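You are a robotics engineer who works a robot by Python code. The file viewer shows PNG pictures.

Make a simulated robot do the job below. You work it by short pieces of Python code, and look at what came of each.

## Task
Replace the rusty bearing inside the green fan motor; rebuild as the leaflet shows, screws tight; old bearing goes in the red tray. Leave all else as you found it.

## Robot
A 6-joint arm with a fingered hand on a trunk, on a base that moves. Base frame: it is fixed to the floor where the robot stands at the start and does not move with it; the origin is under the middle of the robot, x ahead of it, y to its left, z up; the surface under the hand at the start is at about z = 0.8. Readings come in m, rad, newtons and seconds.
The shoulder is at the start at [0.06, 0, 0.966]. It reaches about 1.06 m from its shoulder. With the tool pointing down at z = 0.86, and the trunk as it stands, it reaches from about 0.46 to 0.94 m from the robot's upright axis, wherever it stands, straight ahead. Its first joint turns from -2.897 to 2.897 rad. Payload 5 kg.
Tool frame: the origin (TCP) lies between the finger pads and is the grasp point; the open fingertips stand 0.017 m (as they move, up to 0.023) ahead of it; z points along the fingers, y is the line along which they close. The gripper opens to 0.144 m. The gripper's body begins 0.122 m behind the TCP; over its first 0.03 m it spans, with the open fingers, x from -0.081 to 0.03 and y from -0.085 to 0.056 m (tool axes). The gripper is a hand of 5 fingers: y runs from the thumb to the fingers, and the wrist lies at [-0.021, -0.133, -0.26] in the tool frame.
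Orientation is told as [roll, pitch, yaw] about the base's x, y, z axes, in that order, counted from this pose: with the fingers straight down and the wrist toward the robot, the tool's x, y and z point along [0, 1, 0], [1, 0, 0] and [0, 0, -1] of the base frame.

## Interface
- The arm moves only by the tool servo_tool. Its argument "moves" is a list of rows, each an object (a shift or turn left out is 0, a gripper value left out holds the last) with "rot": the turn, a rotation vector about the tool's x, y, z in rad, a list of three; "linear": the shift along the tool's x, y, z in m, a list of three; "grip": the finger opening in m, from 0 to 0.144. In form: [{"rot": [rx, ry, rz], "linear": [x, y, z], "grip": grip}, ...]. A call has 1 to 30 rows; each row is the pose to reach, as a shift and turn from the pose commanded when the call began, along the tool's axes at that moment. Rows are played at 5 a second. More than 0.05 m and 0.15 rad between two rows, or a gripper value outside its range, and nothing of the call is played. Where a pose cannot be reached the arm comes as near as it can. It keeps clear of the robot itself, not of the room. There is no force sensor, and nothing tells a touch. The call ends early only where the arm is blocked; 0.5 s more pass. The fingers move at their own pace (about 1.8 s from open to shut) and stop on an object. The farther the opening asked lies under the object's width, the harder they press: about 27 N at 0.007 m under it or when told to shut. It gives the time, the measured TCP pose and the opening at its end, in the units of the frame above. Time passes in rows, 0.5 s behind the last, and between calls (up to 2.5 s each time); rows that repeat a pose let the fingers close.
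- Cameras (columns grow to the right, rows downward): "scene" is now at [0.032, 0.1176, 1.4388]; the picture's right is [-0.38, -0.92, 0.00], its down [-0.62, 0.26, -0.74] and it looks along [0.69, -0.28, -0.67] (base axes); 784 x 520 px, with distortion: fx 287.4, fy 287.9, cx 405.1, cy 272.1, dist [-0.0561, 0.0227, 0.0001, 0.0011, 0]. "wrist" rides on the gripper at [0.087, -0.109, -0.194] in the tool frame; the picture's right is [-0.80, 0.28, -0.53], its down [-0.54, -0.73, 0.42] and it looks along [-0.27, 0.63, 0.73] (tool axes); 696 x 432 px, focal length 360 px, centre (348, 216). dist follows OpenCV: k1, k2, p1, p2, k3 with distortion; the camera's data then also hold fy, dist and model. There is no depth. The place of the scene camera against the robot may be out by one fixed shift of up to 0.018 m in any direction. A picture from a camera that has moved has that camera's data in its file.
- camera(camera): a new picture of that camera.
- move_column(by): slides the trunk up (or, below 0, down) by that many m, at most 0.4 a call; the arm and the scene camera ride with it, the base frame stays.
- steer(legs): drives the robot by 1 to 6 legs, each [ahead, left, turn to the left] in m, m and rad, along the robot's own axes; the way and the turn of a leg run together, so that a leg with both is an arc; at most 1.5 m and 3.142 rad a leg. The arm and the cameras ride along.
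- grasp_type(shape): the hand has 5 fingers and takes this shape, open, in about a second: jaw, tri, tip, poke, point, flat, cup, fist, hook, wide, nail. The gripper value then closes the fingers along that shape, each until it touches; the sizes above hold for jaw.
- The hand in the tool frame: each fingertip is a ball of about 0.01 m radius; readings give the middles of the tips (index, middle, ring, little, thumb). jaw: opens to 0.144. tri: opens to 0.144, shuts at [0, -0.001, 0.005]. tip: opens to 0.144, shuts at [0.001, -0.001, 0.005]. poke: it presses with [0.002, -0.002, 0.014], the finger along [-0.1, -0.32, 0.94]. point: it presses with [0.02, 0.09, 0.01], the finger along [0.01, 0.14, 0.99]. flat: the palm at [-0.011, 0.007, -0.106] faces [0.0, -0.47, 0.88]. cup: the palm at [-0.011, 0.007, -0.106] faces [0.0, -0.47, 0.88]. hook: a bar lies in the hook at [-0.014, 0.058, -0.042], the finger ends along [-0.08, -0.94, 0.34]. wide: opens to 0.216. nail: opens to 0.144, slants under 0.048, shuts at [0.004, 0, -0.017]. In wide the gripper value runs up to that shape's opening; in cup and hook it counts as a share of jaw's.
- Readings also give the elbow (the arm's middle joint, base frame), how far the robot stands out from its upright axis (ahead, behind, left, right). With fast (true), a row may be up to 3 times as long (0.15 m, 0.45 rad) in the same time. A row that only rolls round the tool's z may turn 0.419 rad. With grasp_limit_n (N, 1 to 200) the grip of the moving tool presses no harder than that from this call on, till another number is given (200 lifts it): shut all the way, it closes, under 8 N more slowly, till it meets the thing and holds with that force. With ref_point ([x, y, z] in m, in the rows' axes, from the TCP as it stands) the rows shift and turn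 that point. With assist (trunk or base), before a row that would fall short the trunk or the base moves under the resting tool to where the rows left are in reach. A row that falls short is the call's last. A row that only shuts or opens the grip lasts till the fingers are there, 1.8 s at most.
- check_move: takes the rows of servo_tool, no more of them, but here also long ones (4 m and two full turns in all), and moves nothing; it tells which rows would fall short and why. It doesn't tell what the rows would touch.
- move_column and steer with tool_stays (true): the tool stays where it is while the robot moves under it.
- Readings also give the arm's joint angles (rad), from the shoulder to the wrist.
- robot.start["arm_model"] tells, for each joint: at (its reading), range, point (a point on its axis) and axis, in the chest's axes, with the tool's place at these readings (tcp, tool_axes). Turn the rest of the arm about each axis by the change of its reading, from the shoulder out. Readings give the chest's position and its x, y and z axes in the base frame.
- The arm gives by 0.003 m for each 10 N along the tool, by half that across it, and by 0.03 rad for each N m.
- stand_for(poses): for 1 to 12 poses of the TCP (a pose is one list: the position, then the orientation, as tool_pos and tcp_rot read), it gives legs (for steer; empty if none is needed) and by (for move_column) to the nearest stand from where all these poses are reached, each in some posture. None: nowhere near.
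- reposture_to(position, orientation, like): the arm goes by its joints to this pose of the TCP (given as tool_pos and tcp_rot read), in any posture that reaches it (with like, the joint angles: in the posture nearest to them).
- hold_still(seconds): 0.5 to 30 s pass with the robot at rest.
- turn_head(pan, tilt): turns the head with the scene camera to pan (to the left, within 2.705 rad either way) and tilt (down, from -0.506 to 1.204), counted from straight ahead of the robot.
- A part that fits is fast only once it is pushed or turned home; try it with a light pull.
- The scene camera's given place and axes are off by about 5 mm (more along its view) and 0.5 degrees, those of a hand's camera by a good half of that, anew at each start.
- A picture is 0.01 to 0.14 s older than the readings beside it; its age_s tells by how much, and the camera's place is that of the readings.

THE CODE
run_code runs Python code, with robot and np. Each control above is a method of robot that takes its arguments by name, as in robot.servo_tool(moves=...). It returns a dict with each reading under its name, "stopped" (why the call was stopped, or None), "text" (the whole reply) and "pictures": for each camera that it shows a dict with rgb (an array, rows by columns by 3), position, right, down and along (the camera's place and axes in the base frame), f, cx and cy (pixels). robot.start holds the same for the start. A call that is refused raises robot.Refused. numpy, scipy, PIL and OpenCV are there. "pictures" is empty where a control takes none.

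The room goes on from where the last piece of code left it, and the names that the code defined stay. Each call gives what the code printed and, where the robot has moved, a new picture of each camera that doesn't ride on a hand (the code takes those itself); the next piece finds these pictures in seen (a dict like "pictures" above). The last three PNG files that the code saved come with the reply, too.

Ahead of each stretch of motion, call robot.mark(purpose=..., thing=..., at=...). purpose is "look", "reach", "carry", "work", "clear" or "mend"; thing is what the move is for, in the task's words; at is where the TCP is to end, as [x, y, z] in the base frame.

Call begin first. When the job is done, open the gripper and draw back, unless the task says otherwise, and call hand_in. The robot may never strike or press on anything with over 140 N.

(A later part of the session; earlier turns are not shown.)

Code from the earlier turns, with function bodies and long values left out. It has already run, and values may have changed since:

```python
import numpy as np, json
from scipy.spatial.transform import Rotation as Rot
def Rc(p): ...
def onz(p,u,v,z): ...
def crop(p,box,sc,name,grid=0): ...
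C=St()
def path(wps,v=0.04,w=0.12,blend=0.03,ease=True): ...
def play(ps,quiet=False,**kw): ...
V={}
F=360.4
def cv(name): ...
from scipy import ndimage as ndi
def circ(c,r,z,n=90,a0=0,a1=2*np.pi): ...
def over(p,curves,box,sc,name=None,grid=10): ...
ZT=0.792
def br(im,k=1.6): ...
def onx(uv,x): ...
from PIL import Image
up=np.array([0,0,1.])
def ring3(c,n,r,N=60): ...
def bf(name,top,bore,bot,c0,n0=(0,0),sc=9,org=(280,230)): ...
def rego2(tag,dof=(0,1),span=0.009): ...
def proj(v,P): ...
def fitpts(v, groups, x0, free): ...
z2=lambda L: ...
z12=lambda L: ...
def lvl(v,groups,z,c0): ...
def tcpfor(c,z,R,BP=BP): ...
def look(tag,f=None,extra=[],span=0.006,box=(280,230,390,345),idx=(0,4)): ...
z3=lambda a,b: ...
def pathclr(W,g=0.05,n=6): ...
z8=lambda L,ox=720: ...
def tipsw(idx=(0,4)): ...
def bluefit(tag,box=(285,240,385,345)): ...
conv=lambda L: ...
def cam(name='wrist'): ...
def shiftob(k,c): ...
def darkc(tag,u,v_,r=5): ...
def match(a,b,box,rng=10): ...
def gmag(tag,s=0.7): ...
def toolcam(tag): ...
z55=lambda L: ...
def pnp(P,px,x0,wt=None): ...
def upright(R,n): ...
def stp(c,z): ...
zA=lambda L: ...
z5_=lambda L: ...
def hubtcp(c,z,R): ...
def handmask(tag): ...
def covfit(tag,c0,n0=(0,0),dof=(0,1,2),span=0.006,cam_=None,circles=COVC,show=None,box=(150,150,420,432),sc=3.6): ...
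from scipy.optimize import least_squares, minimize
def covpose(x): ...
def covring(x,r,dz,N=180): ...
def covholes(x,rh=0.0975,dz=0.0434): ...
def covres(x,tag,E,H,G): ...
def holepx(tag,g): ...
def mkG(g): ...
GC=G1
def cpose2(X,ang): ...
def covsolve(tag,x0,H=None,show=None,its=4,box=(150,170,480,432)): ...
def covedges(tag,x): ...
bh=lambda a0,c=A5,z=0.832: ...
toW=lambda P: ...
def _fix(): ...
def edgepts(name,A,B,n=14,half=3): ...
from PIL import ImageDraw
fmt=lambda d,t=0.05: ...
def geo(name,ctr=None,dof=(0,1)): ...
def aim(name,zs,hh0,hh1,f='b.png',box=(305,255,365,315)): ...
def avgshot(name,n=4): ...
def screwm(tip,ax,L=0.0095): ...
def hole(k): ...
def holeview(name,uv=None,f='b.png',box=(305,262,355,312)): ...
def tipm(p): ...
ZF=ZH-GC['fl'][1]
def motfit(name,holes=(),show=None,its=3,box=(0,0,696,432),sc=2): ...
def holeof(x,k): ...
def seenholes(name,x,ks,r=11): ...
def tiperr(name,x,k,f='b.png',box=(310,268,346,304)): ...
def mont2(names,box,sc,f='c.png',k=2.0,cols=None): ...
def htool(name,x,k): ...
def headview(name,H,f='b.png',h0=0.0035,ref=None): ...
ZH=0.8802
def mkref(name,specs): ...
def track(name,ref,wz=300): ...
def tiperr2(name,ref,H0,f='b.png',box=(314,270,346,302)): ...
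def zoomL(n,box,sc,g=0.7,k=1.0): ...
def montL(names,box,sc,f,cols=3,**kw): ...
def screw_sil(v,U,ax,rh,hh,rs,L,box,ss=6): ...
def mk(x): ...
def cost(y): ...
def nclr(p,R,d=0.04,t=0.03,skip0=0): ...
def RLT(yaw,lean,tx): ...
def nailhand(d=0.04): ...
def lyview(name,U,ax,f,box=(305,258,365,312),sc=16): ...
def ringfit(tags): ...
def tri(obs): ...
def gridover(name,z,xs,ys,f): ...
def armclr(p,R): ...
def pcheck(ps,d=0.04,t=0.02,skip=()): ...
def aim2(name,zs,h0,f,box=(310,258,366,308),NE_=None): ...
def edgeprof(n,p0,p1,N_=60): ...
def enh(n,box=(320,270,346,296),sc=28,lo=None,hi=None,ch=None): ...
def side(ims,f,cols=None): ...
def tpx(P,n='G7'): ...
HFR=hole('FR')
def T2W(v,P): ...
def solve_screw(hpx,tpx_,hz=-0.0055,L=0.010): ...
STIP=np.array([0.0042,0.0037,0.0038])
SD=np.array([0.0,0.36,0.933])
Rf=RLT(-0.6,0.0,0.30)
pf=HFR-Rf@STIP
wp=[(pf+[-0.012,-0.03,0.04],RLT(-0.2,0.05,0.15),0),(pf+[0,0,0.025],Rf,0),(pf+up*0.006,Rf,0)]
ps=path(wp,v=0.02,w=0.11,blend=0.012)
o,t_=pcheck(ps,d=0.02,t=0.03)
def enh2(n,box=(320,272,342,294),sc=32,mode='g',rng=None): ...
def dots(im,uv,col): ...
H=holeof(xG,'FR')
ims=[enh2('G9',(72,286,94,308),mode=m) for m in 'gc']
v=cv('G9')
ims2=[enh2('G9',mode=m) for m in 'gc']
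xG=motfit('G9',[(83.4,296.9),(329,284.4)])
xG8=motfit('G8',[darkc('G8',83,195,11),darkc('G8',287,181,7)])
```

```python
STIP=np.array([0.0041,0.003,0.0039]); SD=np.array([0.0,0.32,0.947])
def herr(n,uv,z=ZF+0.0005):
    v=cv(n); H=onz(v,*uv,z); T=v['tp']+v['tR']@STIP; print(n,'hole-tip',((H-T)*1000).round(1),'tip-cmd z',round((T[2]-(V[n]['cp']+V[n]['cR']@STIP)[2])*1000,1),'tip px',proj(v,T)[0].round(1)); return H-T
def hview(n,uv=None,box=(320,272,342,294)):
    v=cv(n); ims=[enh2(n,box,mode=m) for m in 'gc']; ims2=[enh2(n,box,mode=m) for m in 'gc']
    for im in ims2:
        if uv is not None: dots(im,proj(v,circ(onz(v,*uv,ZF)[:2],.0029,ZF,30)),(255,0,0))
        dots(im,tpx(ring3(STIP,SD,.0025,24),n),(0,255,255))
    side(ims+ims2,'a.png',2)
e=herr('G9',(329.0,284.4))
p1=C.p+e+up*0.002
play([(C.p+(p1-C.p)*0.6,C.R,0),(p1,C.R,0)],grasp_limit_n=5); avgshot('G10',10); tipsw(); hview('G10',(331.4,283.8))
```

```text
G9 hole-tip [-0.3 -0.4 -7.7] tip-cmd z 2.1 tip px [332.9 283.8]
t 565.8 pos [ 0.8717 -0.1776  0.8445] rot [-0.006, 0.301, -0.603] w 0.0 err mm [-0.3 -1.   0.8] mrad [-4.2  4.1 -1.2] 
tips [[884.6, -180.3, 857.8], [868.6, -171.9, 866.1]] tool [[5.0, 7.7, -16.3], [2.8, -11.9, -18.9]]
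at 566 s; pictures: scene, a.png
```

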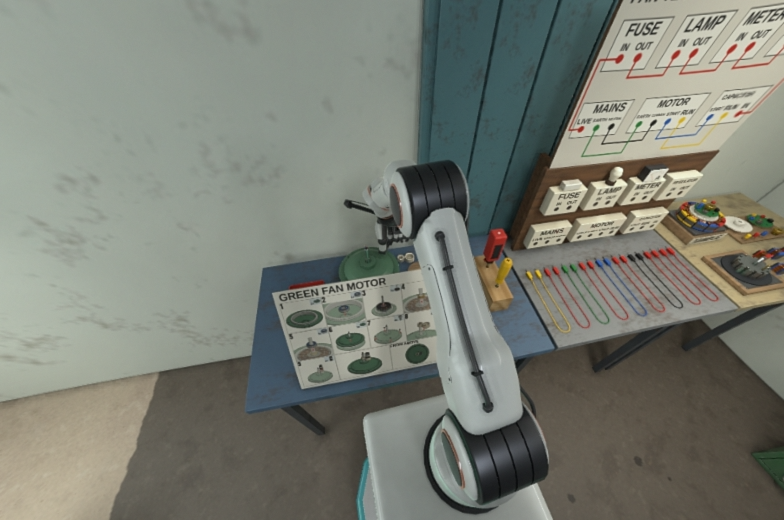

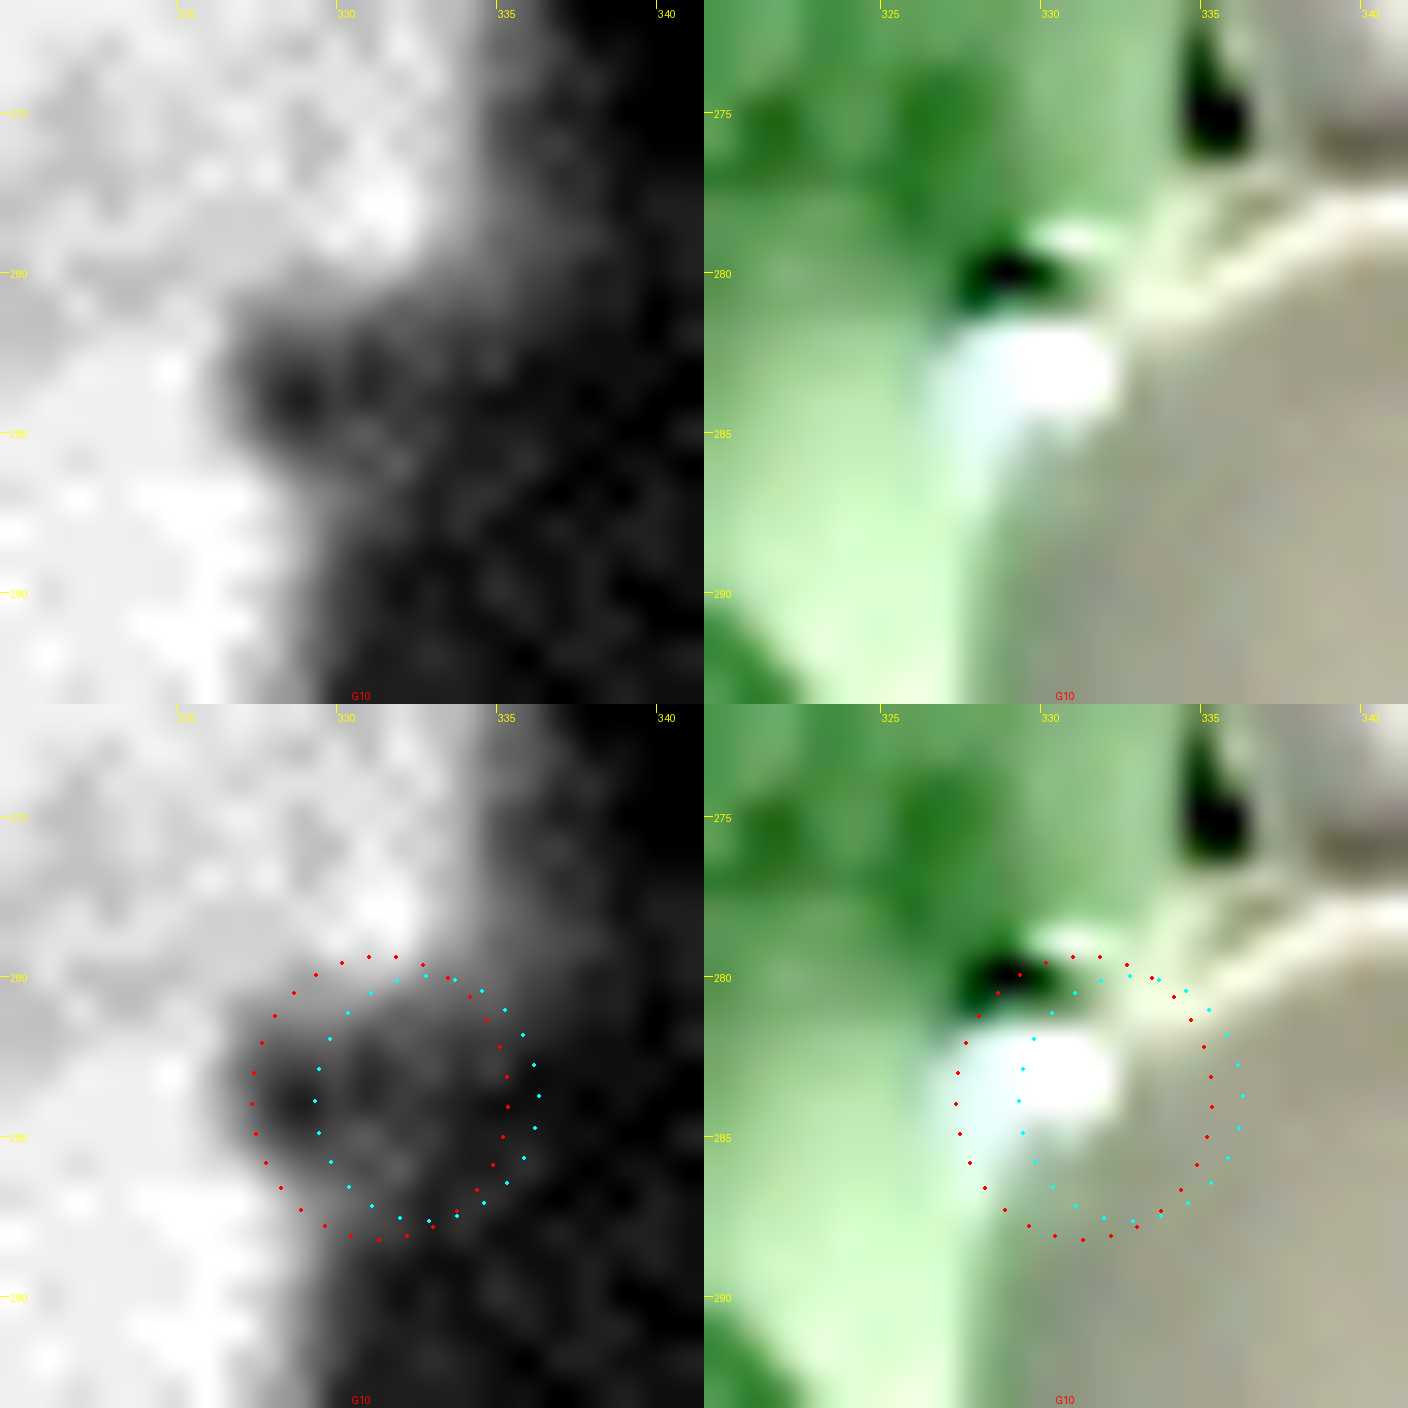

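```python
def gray(n): return np.log(V[n]['rgb'].astype(float)+8)
def rel(ref,n,patches,rotw=1000,quiet=False):
    """camera of picture n in the world of picture ref, from patches (u,v,z,half). returns view dict"""
    v0=cv(ref); v1=cv(n); A=np.stack([ndi.gaussian_filter(gray(ref)[...,k],0.7)-ndi.gaussian_filter(gray(ref)[...,k],4) for k in range(3)],2); B=np.stack([ndi.gaussian_filter(gray(n)[...,k],0.7)-ndi.gaussian_filter(gray(n)[...,k],4) for k in range(3)],2)
    Ps=[];I0=[]
    for u,w_,z,h in patches:
        uu,ww=np.meshgrid(np.arange(u-h,u+h+1),np.arange(w_-h,w_+h+1)); uu=uu.ravel(); ww=ww.ravel()
        d=np.c_[(uu-347.5)/F,(ww-215.5)/F,np.ones(len(uu))]@Rc(v0).T; Ps.append(v0['position']+d*((z-v0['position'][2])/d[:,2])[:,None]); a=A[ww,uu].ravel(); I0.append(a/np.linalg.norm(a))
    def mk(y):
        Rr=Rot.from_rotvec(y[3:]).as_matrix(); q=dict(v1); tp=v1['tp']+y[:3]; q['tp']=tp; q['tR']=Rr@v1['tR']; q['position']=tp+Rr@(v1['position']-v1['tp'])
        for k in('right','down','along'): q[k]=Rr@v1[k]
        return q
    def f(y):
        q=mk(y); res=[]
        for P,a in zip(Ps,I0):
            uv=proj(q,P); b=np.stack([ndi.map_coordinates(B[...,k],[uv[:,1],uv[:,0]],order=1,mode='nearest') for k in range(3)],1).ravel(); res.append((b/np.linalg.norm(b)-a)*30)
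        return np.concatenate(res+[y[3:]*rotw,y[:3]*300])
    o=least_squares(f,np.zeros(6),x_scale=[1e-3]*3+[3e-3]*3,diff_step=None,jac='3-point'); q=mk(o.x)
    if not quiet:
        r=o.fun; i=0; pr=[]
        for a in I0: pr.append(round(float(np.linalg.norm(r[i:i+len(a)])/30),2)); i+=len(a)
        print(n,'corr mm',(o.x[:3]*1000).round(2),'mrad',(o.x[3:]*1000).round(1),'patch res',pr)
    return q
PG=[(84,298,ZF,10),(228,227,ZF,8),(140,245,ZF,8),(300,247,ZF,7),(30,318,ZF,8),(243,378,ZH,8),(190,402,ZH,8),(284,404,ZH,8),(235,419,ZH,7),(460,400,0.822,12),(488,385,0.822,8),(520,340,0.83,8),(120,217,ZT,8),(312,290,0.85,5)]
q=rel('G9','G10',PG); HG=onz(cv('G9'),329.0,284.4,ZF+0.0005)
def herr2(q,H):
    T=q['tp']+q['tR']@STIP; print('hole px',proj(q,H)[0].round(2),'tip px',proj(q,T)[0].round(2),'hole-tip',((H-T)*1000).round(2)); return H-T
e=herr2(q,HG); print('true move',((q['tp']-cv('G9')['tp'])*1000).round(2),'cmd',((V['G10']['cp']-V['G9']['cp'])*1000).round(2))
```

```text
G10 corr mm [0.35 0.5  1.11] mrad [-2.4  0.2  2.4] patch res [0.19, 0.23, 0.11, 0.51, 0.18, 0.12, 0.18, 0.23, 0.21, 0.21, 0.13, 0.38, 0.17, 1.65]
hole px [330.79 283.67] tip px [332.86 283.83] hole-tip [ 0.2   0.61 -2.04]
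true move [-0.49 -1.01 -5.63] cmd [-0.3  -0.4  -5.68]
at 566 s; pictures: none, as the robot has not moved
```

```python
p1=C.p+np.array([0.0003,0.0006,-0.0027])
robot.mark(purpose='carry',thing='screw into the far right hole',at=(p1-up*0.003).tolist())
play([(C.p+np.array([0.0003,0.0006,-0.0012]),C.R,0),(p1,C.R,0)],grasp_limit_n=5); avgshot('G11',10); tipsw()
PG=PG[:-1]
def chk(n,ref='G9',H=None,P=None):
    H=HG if H is None else H; q=rel(ref,n,P or PG); e=herr2(q,H); print('true-cmd since ref',(((q['tp']-cv(ref)['tp'])-(V[n]['cp']-V[ref]['cp']))*1000).round(2)); hview(n,proj(q,H)[0]); return e
e=chk('G11')
```

```text
t 566.4 pos [ 0.8727 -0.1765  0.8427] rot [-0.005, 0.303, -0.6] w 0.0 err mm [ 0.4 -0.5  1.7] mrad [-2.2  5.2  1.5] 
tips [[885.6, -179.2, 855.9], [869.6, -170.9, 864.3]] tool [[5.0, 7.7, -16.3], [2.8, -11.9, -18.9]]
G11 corr mm [ 0.47 -0.2   1.36] mrad [-3.6 -0.7  0.9] patch res [0.2, 0.26, 0.11, 0.63, 0.2, 0.12, 0.14, 0.25, 0.2, 0.23, 0.16, 0.52, 0.13]
hole px [332.67 283.06] tip px [332.86 283.83] hole-tip [ 0.51  0.07 -0.04]
true-cmd since ref [-0.8  -0.67  0.74]
at 566 s; pictures: scene, a.png
```

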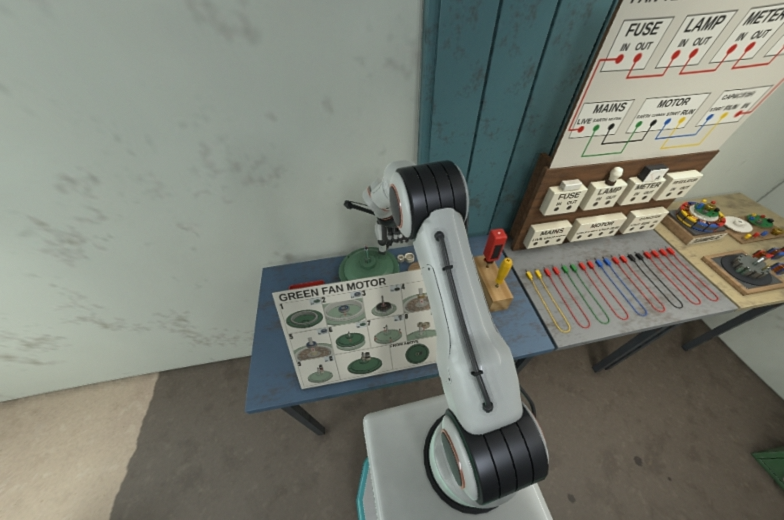

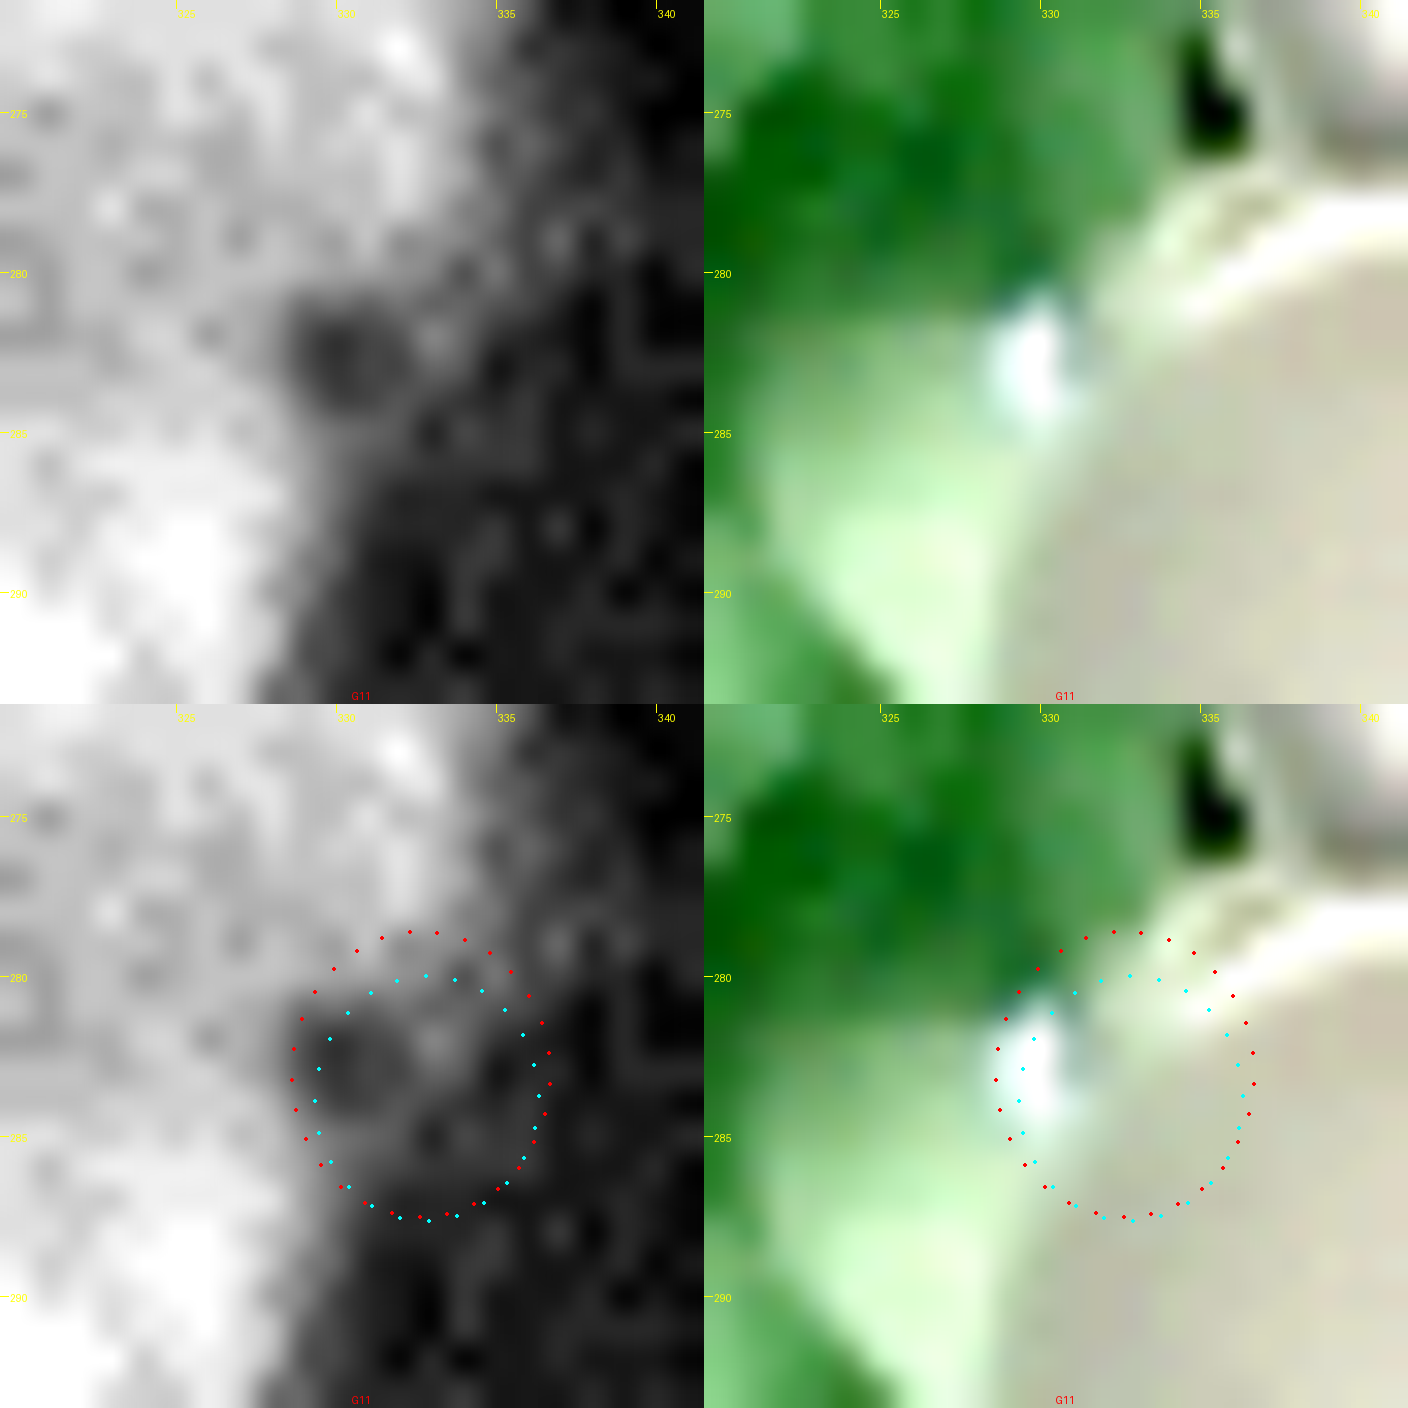

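```python
p1=C.p+np.array([0.0003,0.0,-0.0012])
play([(p1,C.R,0)],grasp_limit_n=5); avgshot('G12',10); tipsw(); e=chk('G12')
for n in ('G9','G10','G11','G12'): print(n,'thumb',edgeprof(n,(322,296),(332,296)).round(2),edgeprof(n,(345,274),(345,283)).round(2),'index',edgeprof(n,(330,264),(339,264)).round(2))
```

```text
t 566.9 pos [ 0.8732 -0.1767  0.8404] rot [-0.006, 0.3, -0.601] w 0.0 err mm [ 0.6 -0.7  0.6] mrad [-4.7  3.2  0.8] 
tips [[886.1, -179.4, 853.7], [870.1, -171.0, 862.0]] tool [[5.0, 7.7, -16.3], [2.8, -11.9, -18.9]]
G12 corr mm [ 0.05 -0.02  2.16] mrad [-2.4 -0.4  1.5] patch res [0.14, 0.28, 0.13, 0.73, 0.17, 0.11, 0.12, 0.23, 0.21, 0.22, 0.18, 0.62, 0.14]
hole px [333.33 283.02] tip px [332.86 283.83] hole-tip [0.52 0.07 1.06]
true-cmd since ref [-1.12 -0.67  0.84]
G9 thumb [326.45 296.  ] [345.  274.8] index [334.55 264.  ]
G10 thumb [328.52 296.  ] [345.   274.68] index [334.55 264.  ]
G11 thumb [327.22 296.  ] [345.   274.61] index [333.04 264.  ]
G12 thumb [327.28 296.  ] [345.   274.61] index [333.35 264.  ]
at 567 s; pictures: scene, a.png
```

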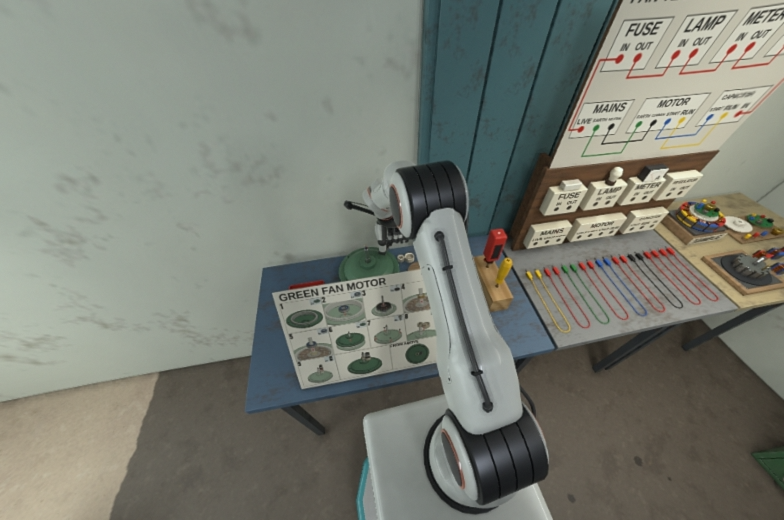

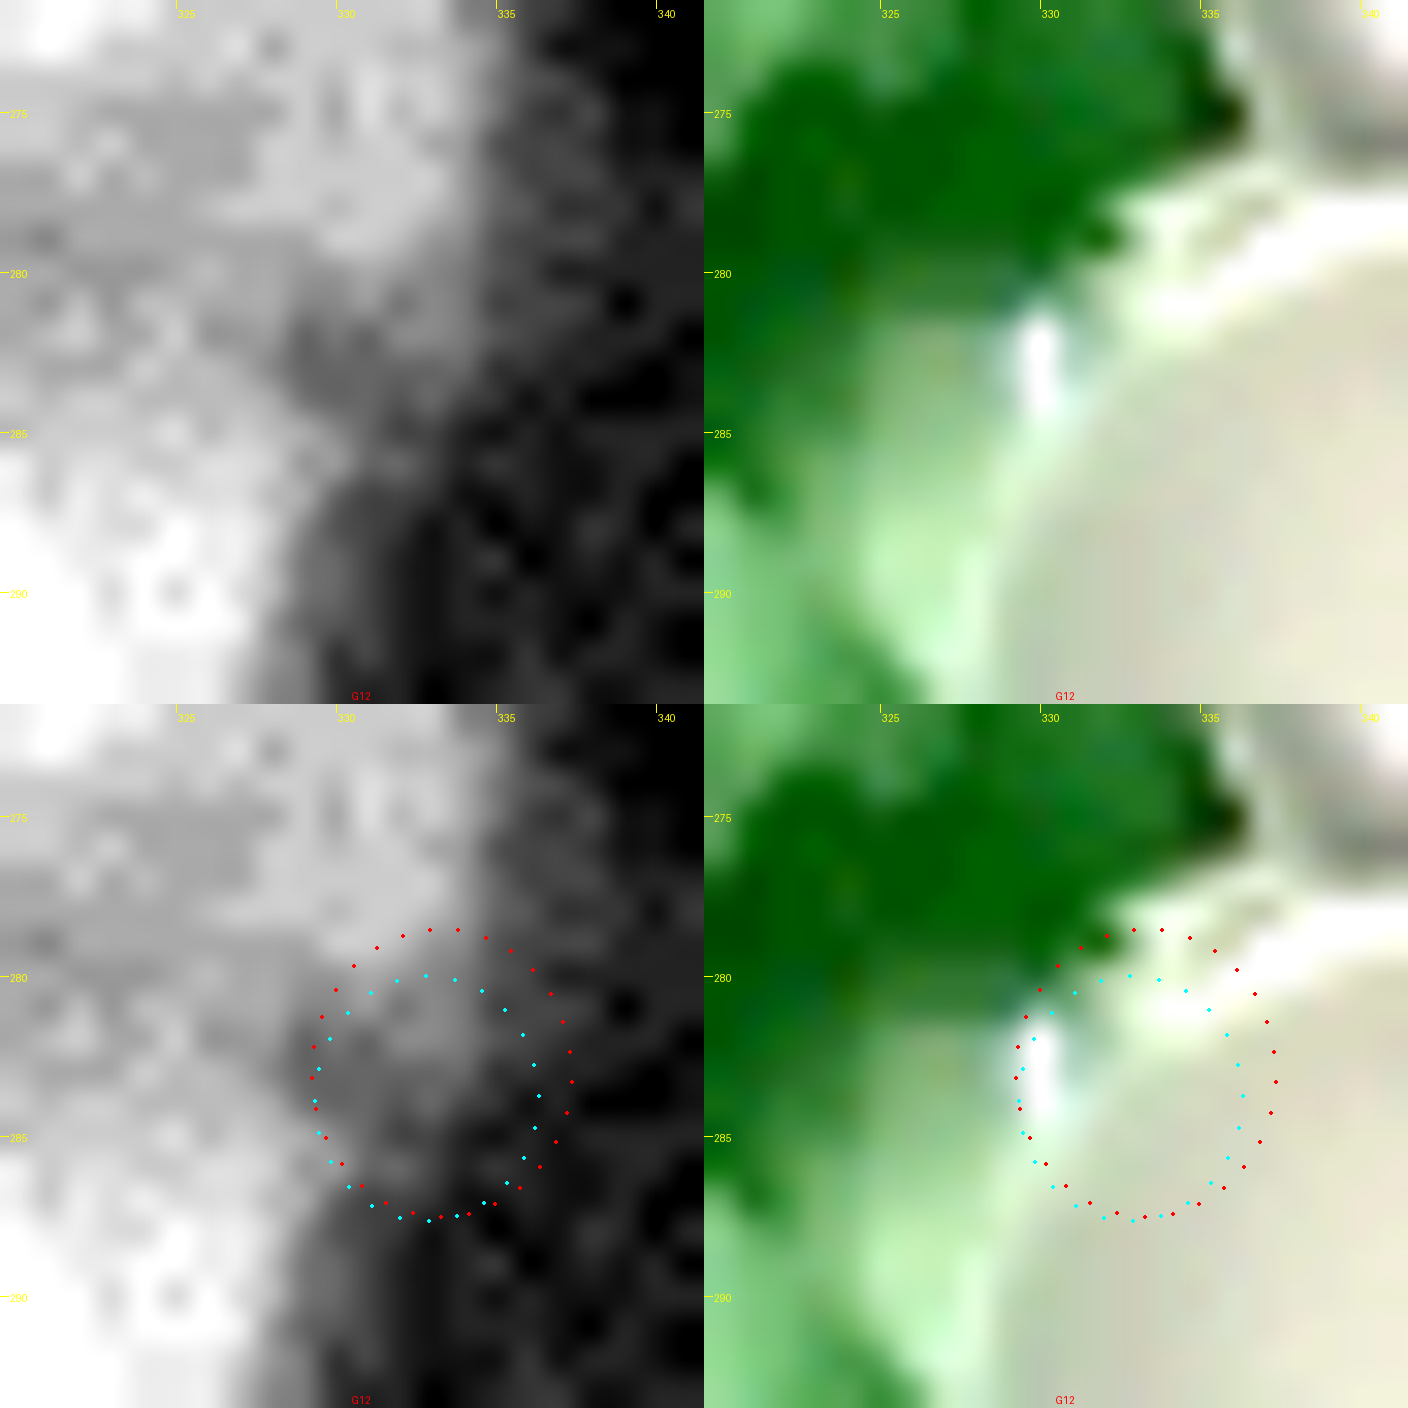

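```python
p1=C.p+np.array([0.0,0.0,-0.0013])
play([(p1,C.R,0)],grasp_limit_n=5); avgshot('G13',10); tipsw(); e=chk('G13')
```

```text
t 567.3 pos [ 0.8729 -0.1758  0.8422] rot [-0.004, 0.3, -0.601] w 0.0 err mm [0.3 0.2 3.7] mrad [-3.2  2.2  0.2] 
tips [[886.7, -179.4, 854.7], [869.8, -170.2, 863.8]] tool [[4.8, 9.1, -15.9], [2.8, -11.9, -18.9]]
G13 corr mm [ 0.43 -0.48  0.57] mrad [-3.3  0.1  1.4] patch res [0.23, 0.24, 0.13, 0.6, 0.1, 0.12, 0.15, 0.24, 0.23, 0.2, 0.18, 0.74, 0.13]
hole px [334.14 283.76] tip px [332.86 283.83] hole-tip [ 0.   -0.06  1.99]
true-cmd since ref [-0.61 -0.54  1.21]
at 567 s; pictures: scene, a.png
```

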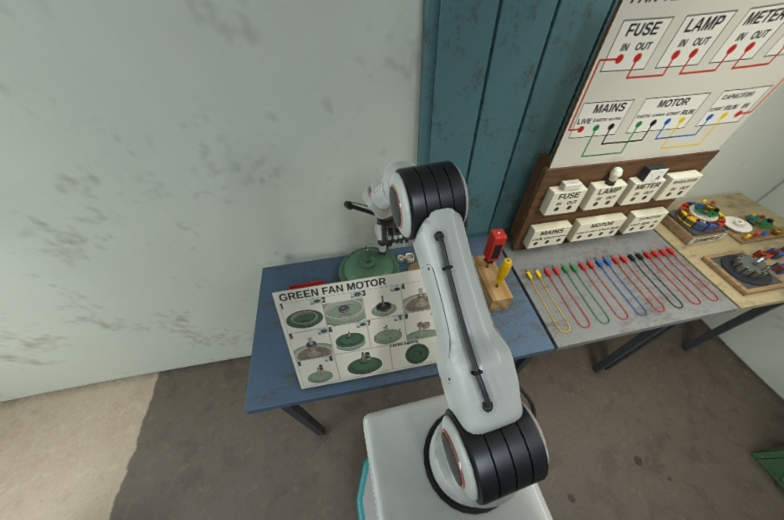

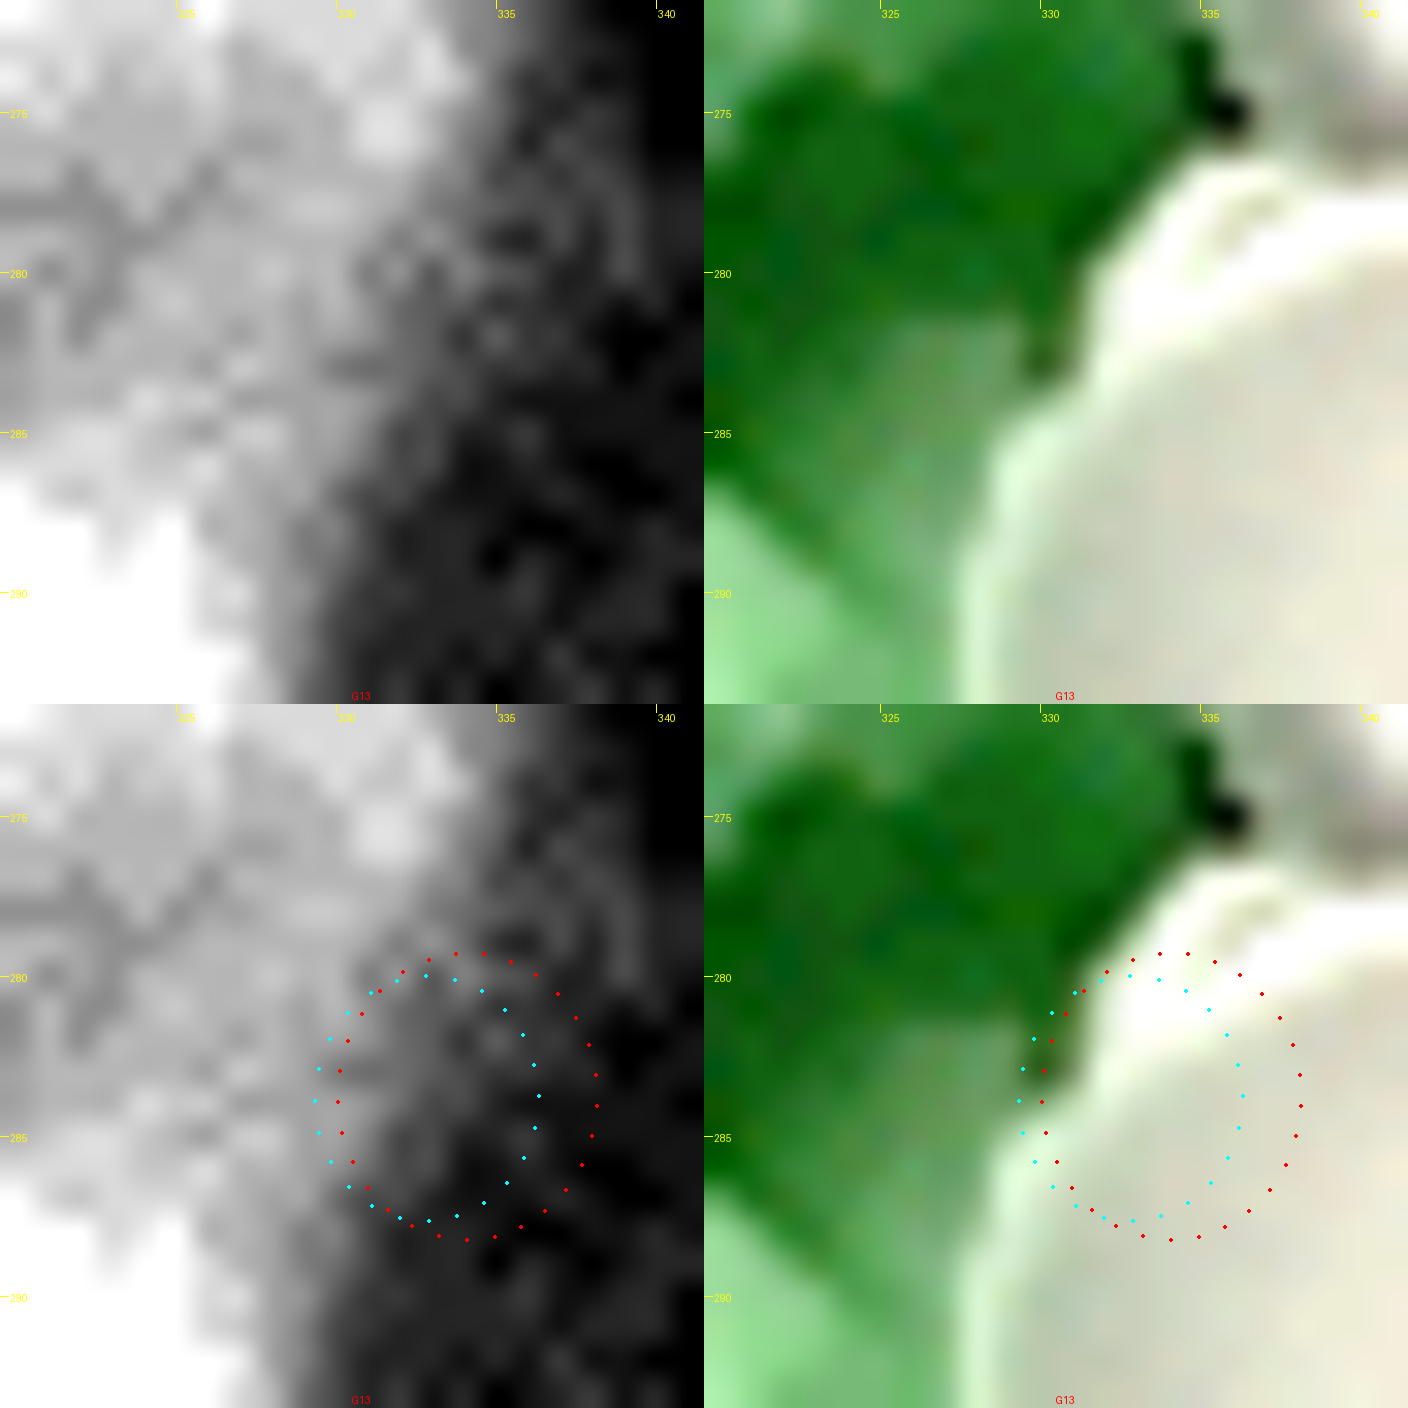

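```python
def fshift(n0,n1,box):
    A=gray(n0).mean(2); B=gray(n1).mean(2); A=ndi.gaussian_filter(A,.6)-ndi.gaussian_filter(A,3); B=ndi.gaussian_filter(B,.6)-ndi.gaussian_filter(B,3)
    uu,ww=np.meshgrid(np.arange(box[0],box[2]),np.arange(box[1],box[3])); a=A[ww,uu].ravel(); a=a/np.linalg.norm(a)
    def f(y):
        b=ndi.map_coordinates(B,[ww.ravel()+y[1],uu.ravel()+y[0]],order=3); return b/np.linalg.norm(b)-a
    return least_squares(f,[0.01,0.01],diff_step=1).x.round(2) if False else least_squares(f,[0.,0.],jac='3-point').x.round(2)
def fingers(n0,n1): print(n0,n1,'index',fshift(n0,n1,(341,252,362,272)),'thumb',fshift(n0,n1,(334,284,360,306)))
for n in ('G10','G11','G12','G13'): fingers('G9',n)
side([enh2(n,(322,268,350,296),16,'c',(np.log(18),np.log(75))) for n in ('G9','G10','G11','G12','G13')],'a.png',3)
```

```text
G9 G10 index [-0.02  0.  ] thumb [ 0.   -0.02]
G9 G11 index [-0.02 -0.07] thumb [ 0.03 -0.05]
G9 G12 index [-0.02 -0.11] thumb [ 0.07 -0.07]
G9 G13 index [ 0.06 -0.26] thumb [ 0.45 -0.1 ]
at 567 s; pictures: a.png
```

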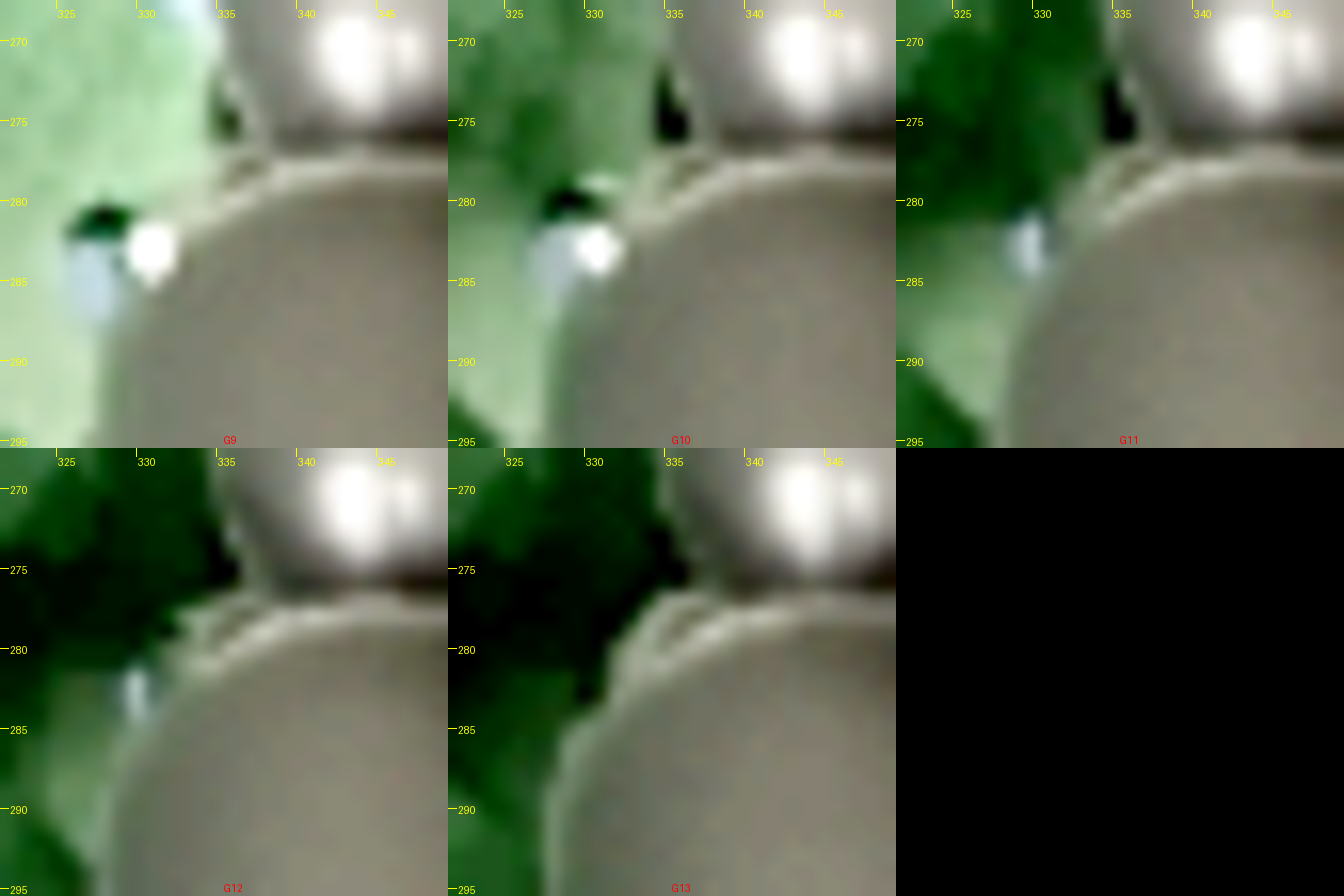

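```python
side([enh2(n,(326,272,344,288),28,'l',(np.log(22),np.log(72))) for n in ('G9','G10','G11','G12','G13')],'a.png',3)
q=rel('G9','G13',PG); Ft=np.array([[5.0,8.3,-16.1],[2.8,-11.9,-18.5]])/1000; Wt=q['tp']+Ft@q['tR'].T
print('balls r,z',np.linalg.norm(Wt[:,:2]-xG[:2],axis=1),Wt[:,2]-HG[2])
v=cv('G8'); br(over(v,[circ(xG8[:2],.0865,xG8[2]-GC['fl'][1],200),circ(xG8[:2],.0865,xG8[2]-GC['fl'][1]+0.0113,200)],(100,130,320,260),6,None,10),1.5).save('b.png')
```

```text
G13 corr mm [ 0.43 -0.48  0.57] mrad [-3.3  0.1  1.4] patch res [0.23, 0.24, 0.13, 0.6, 0.1, 0.12, 0.15, 0.24, 0.23, 0.2, 0.18, 0.74, 0.13]
balls r,z [0.1076 0.09  ] [0.0156 0.0238]
at 567 s; pictures: a.png, b.png
```

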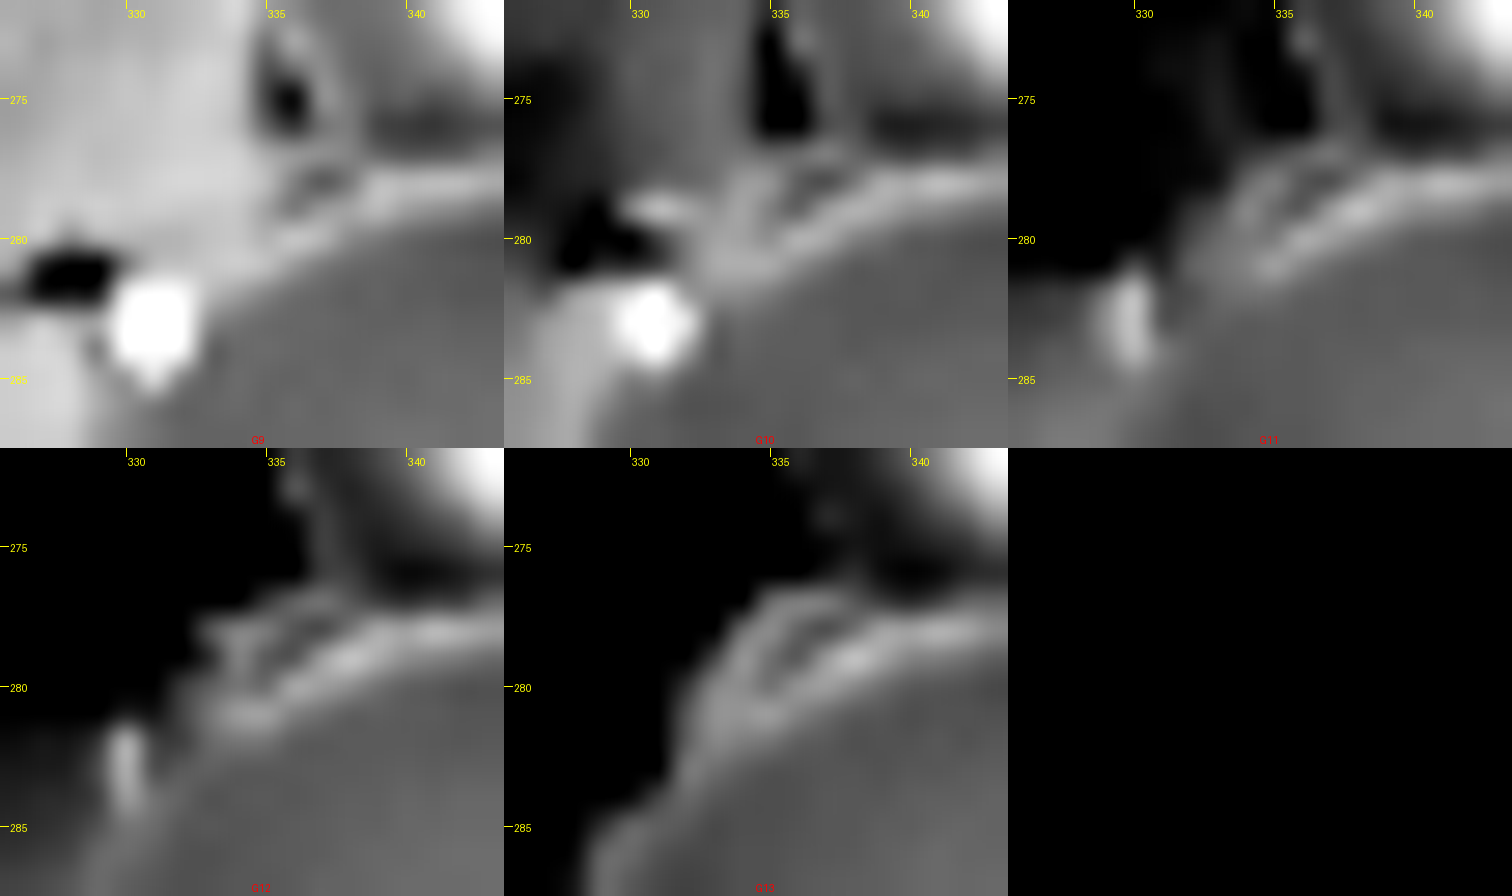

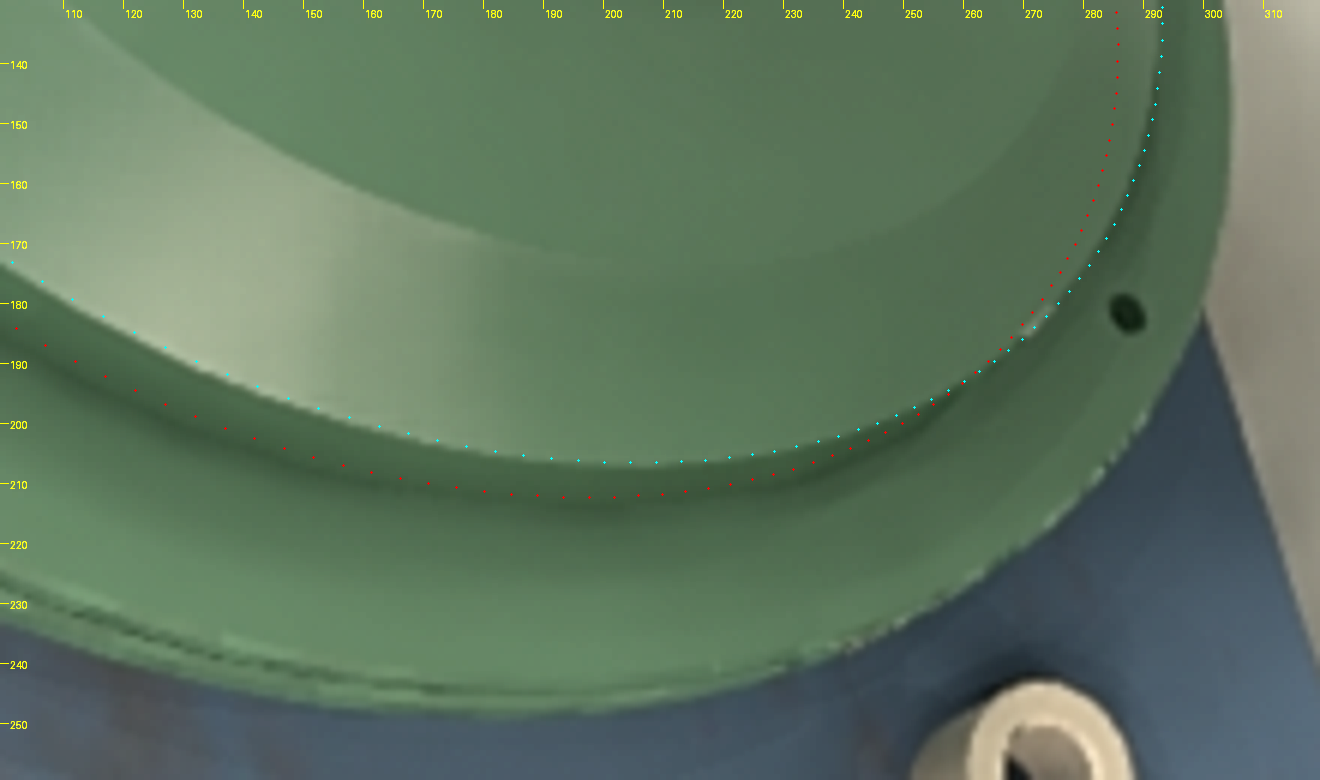

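```python
Tc=C.p+C.R@STIP; R2=RLT(-0.6,0.0,0.39); p2=Tc-up*0.0014-R2@STIP
print(nclr(p2,R2,0.02,0.02))
R1=RLT(-0.6,0,0.35)
play([(Tc-R1@STIP,R1,0),(Tc-up*0.0005-R2@STIP,R2,0),(p2,R2,0)],grasp_limit_n=5); avgshot('G14',10); tipsw(); e=chk('G14'); fingers('G9','G14')
side([enh2(n,(326,272,344,288),28,'l',(np.log(22),np.log(72))) for n in ('G12','G13','G14')],'a.png',3)
```

```text
{'wall': (0.008, 4), 'dome': (0.0, 0), 'table': (0.05, 2)}
t 567.9 pos [ 0.8724 -0.1764  0.8384] rot [-0.005, 0.39, -0.603] w 0.0 err mm [-0.5 -0.1  1.1] mrad [-3.8  2.6 -1.1] 
tips [[887.1, -180.6, 849.6], [870.9, -171.8, 860.4]] tool [[4.8, 9.1, -15.9], [2.8, -11.9, -18.9]]
G14 corr mm [ 1.39 -0.37  1.35] mrad [-2.9  1.   2.5] patch res [0.28, 0.86, 0.16, 0.87, 0.23, 0.52, 0.33, 0.32, 0.87, 0.37, 0.24, 1.35, 0.22]
hole px [335.77 285.22] tip px [332.86 283.83] hole-tip [-0.66 -0.32  4.41]
true-cmd since ref [ 0.06 -0.28  0.19]
G9 G14 index [-0.17 -0.13] thumb [0.54 0.03]
at 568 s; pictures: scene, a.png
```

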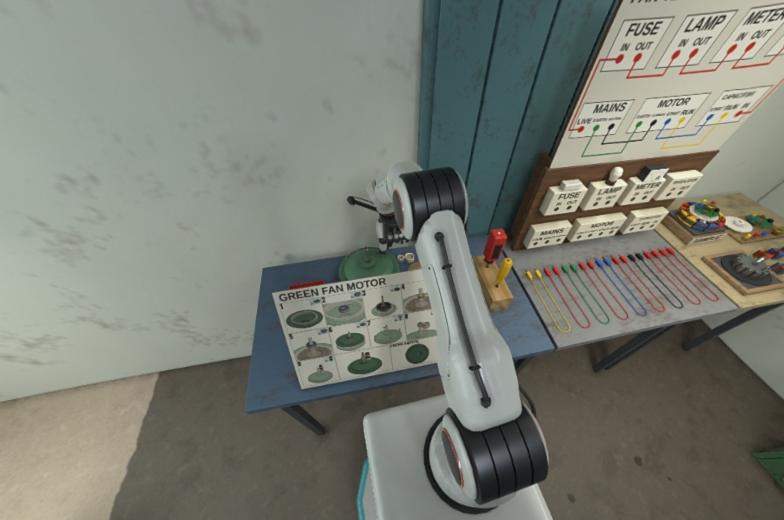

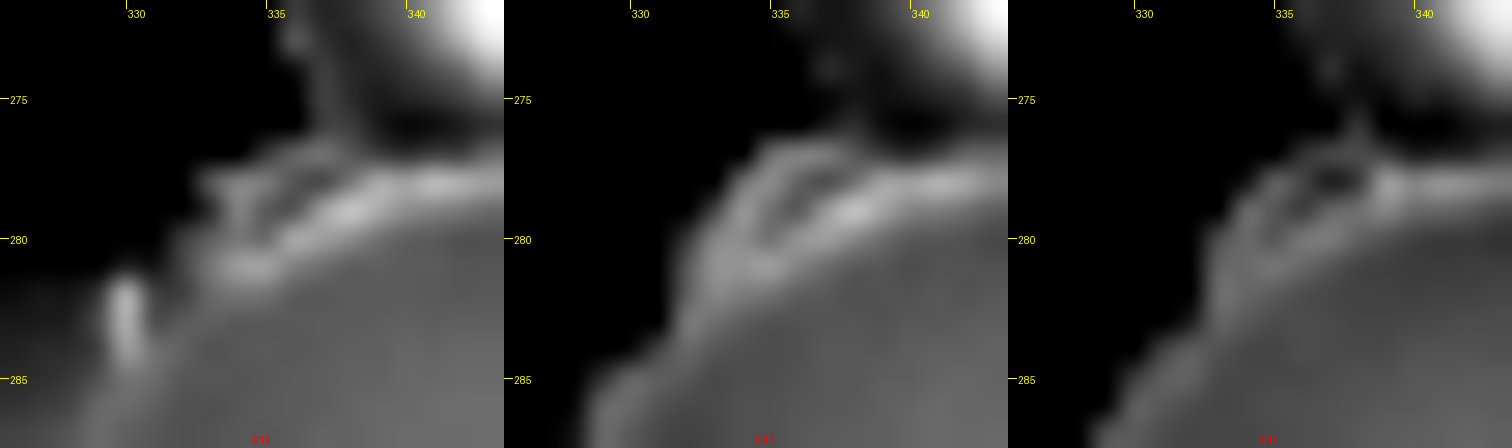

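```python
pu=C.p+up*0.022+[-0.004,-0.002,0]
robot.mark(purpose='clear',thing='screw in the far right hole',at=pu.tolist())
play([(C.p,C.R,0.007),(C.p+up*0.002,C.R,0.012),(C.p+up*0.009,C.R,0.018),(C.p+up*0.017+[-0.002,-0.001,0],RLT(-0.6,0,0.33),0.018),(pu,RLT(-0.6,0,0.28),0.018)],grasp_limit_n=5)
avgshot('G15',6); headview('G15',np.r_[HG[:2],ZF],'a.png'); br(crop(V['G15'],(0,0,696,432),2,None,50),1.4).save('b.png')
```

```text
t 570.1 pos [ 0.8692 -0.1771  0.8618] rot [-0.002, 0.282, -0.604] w 0.0188 err mm [0.3 1.2 2.5] mrad [-0.5  2.7 -3.4]
at 570 s; pictures: scene, a.png, b.png
```

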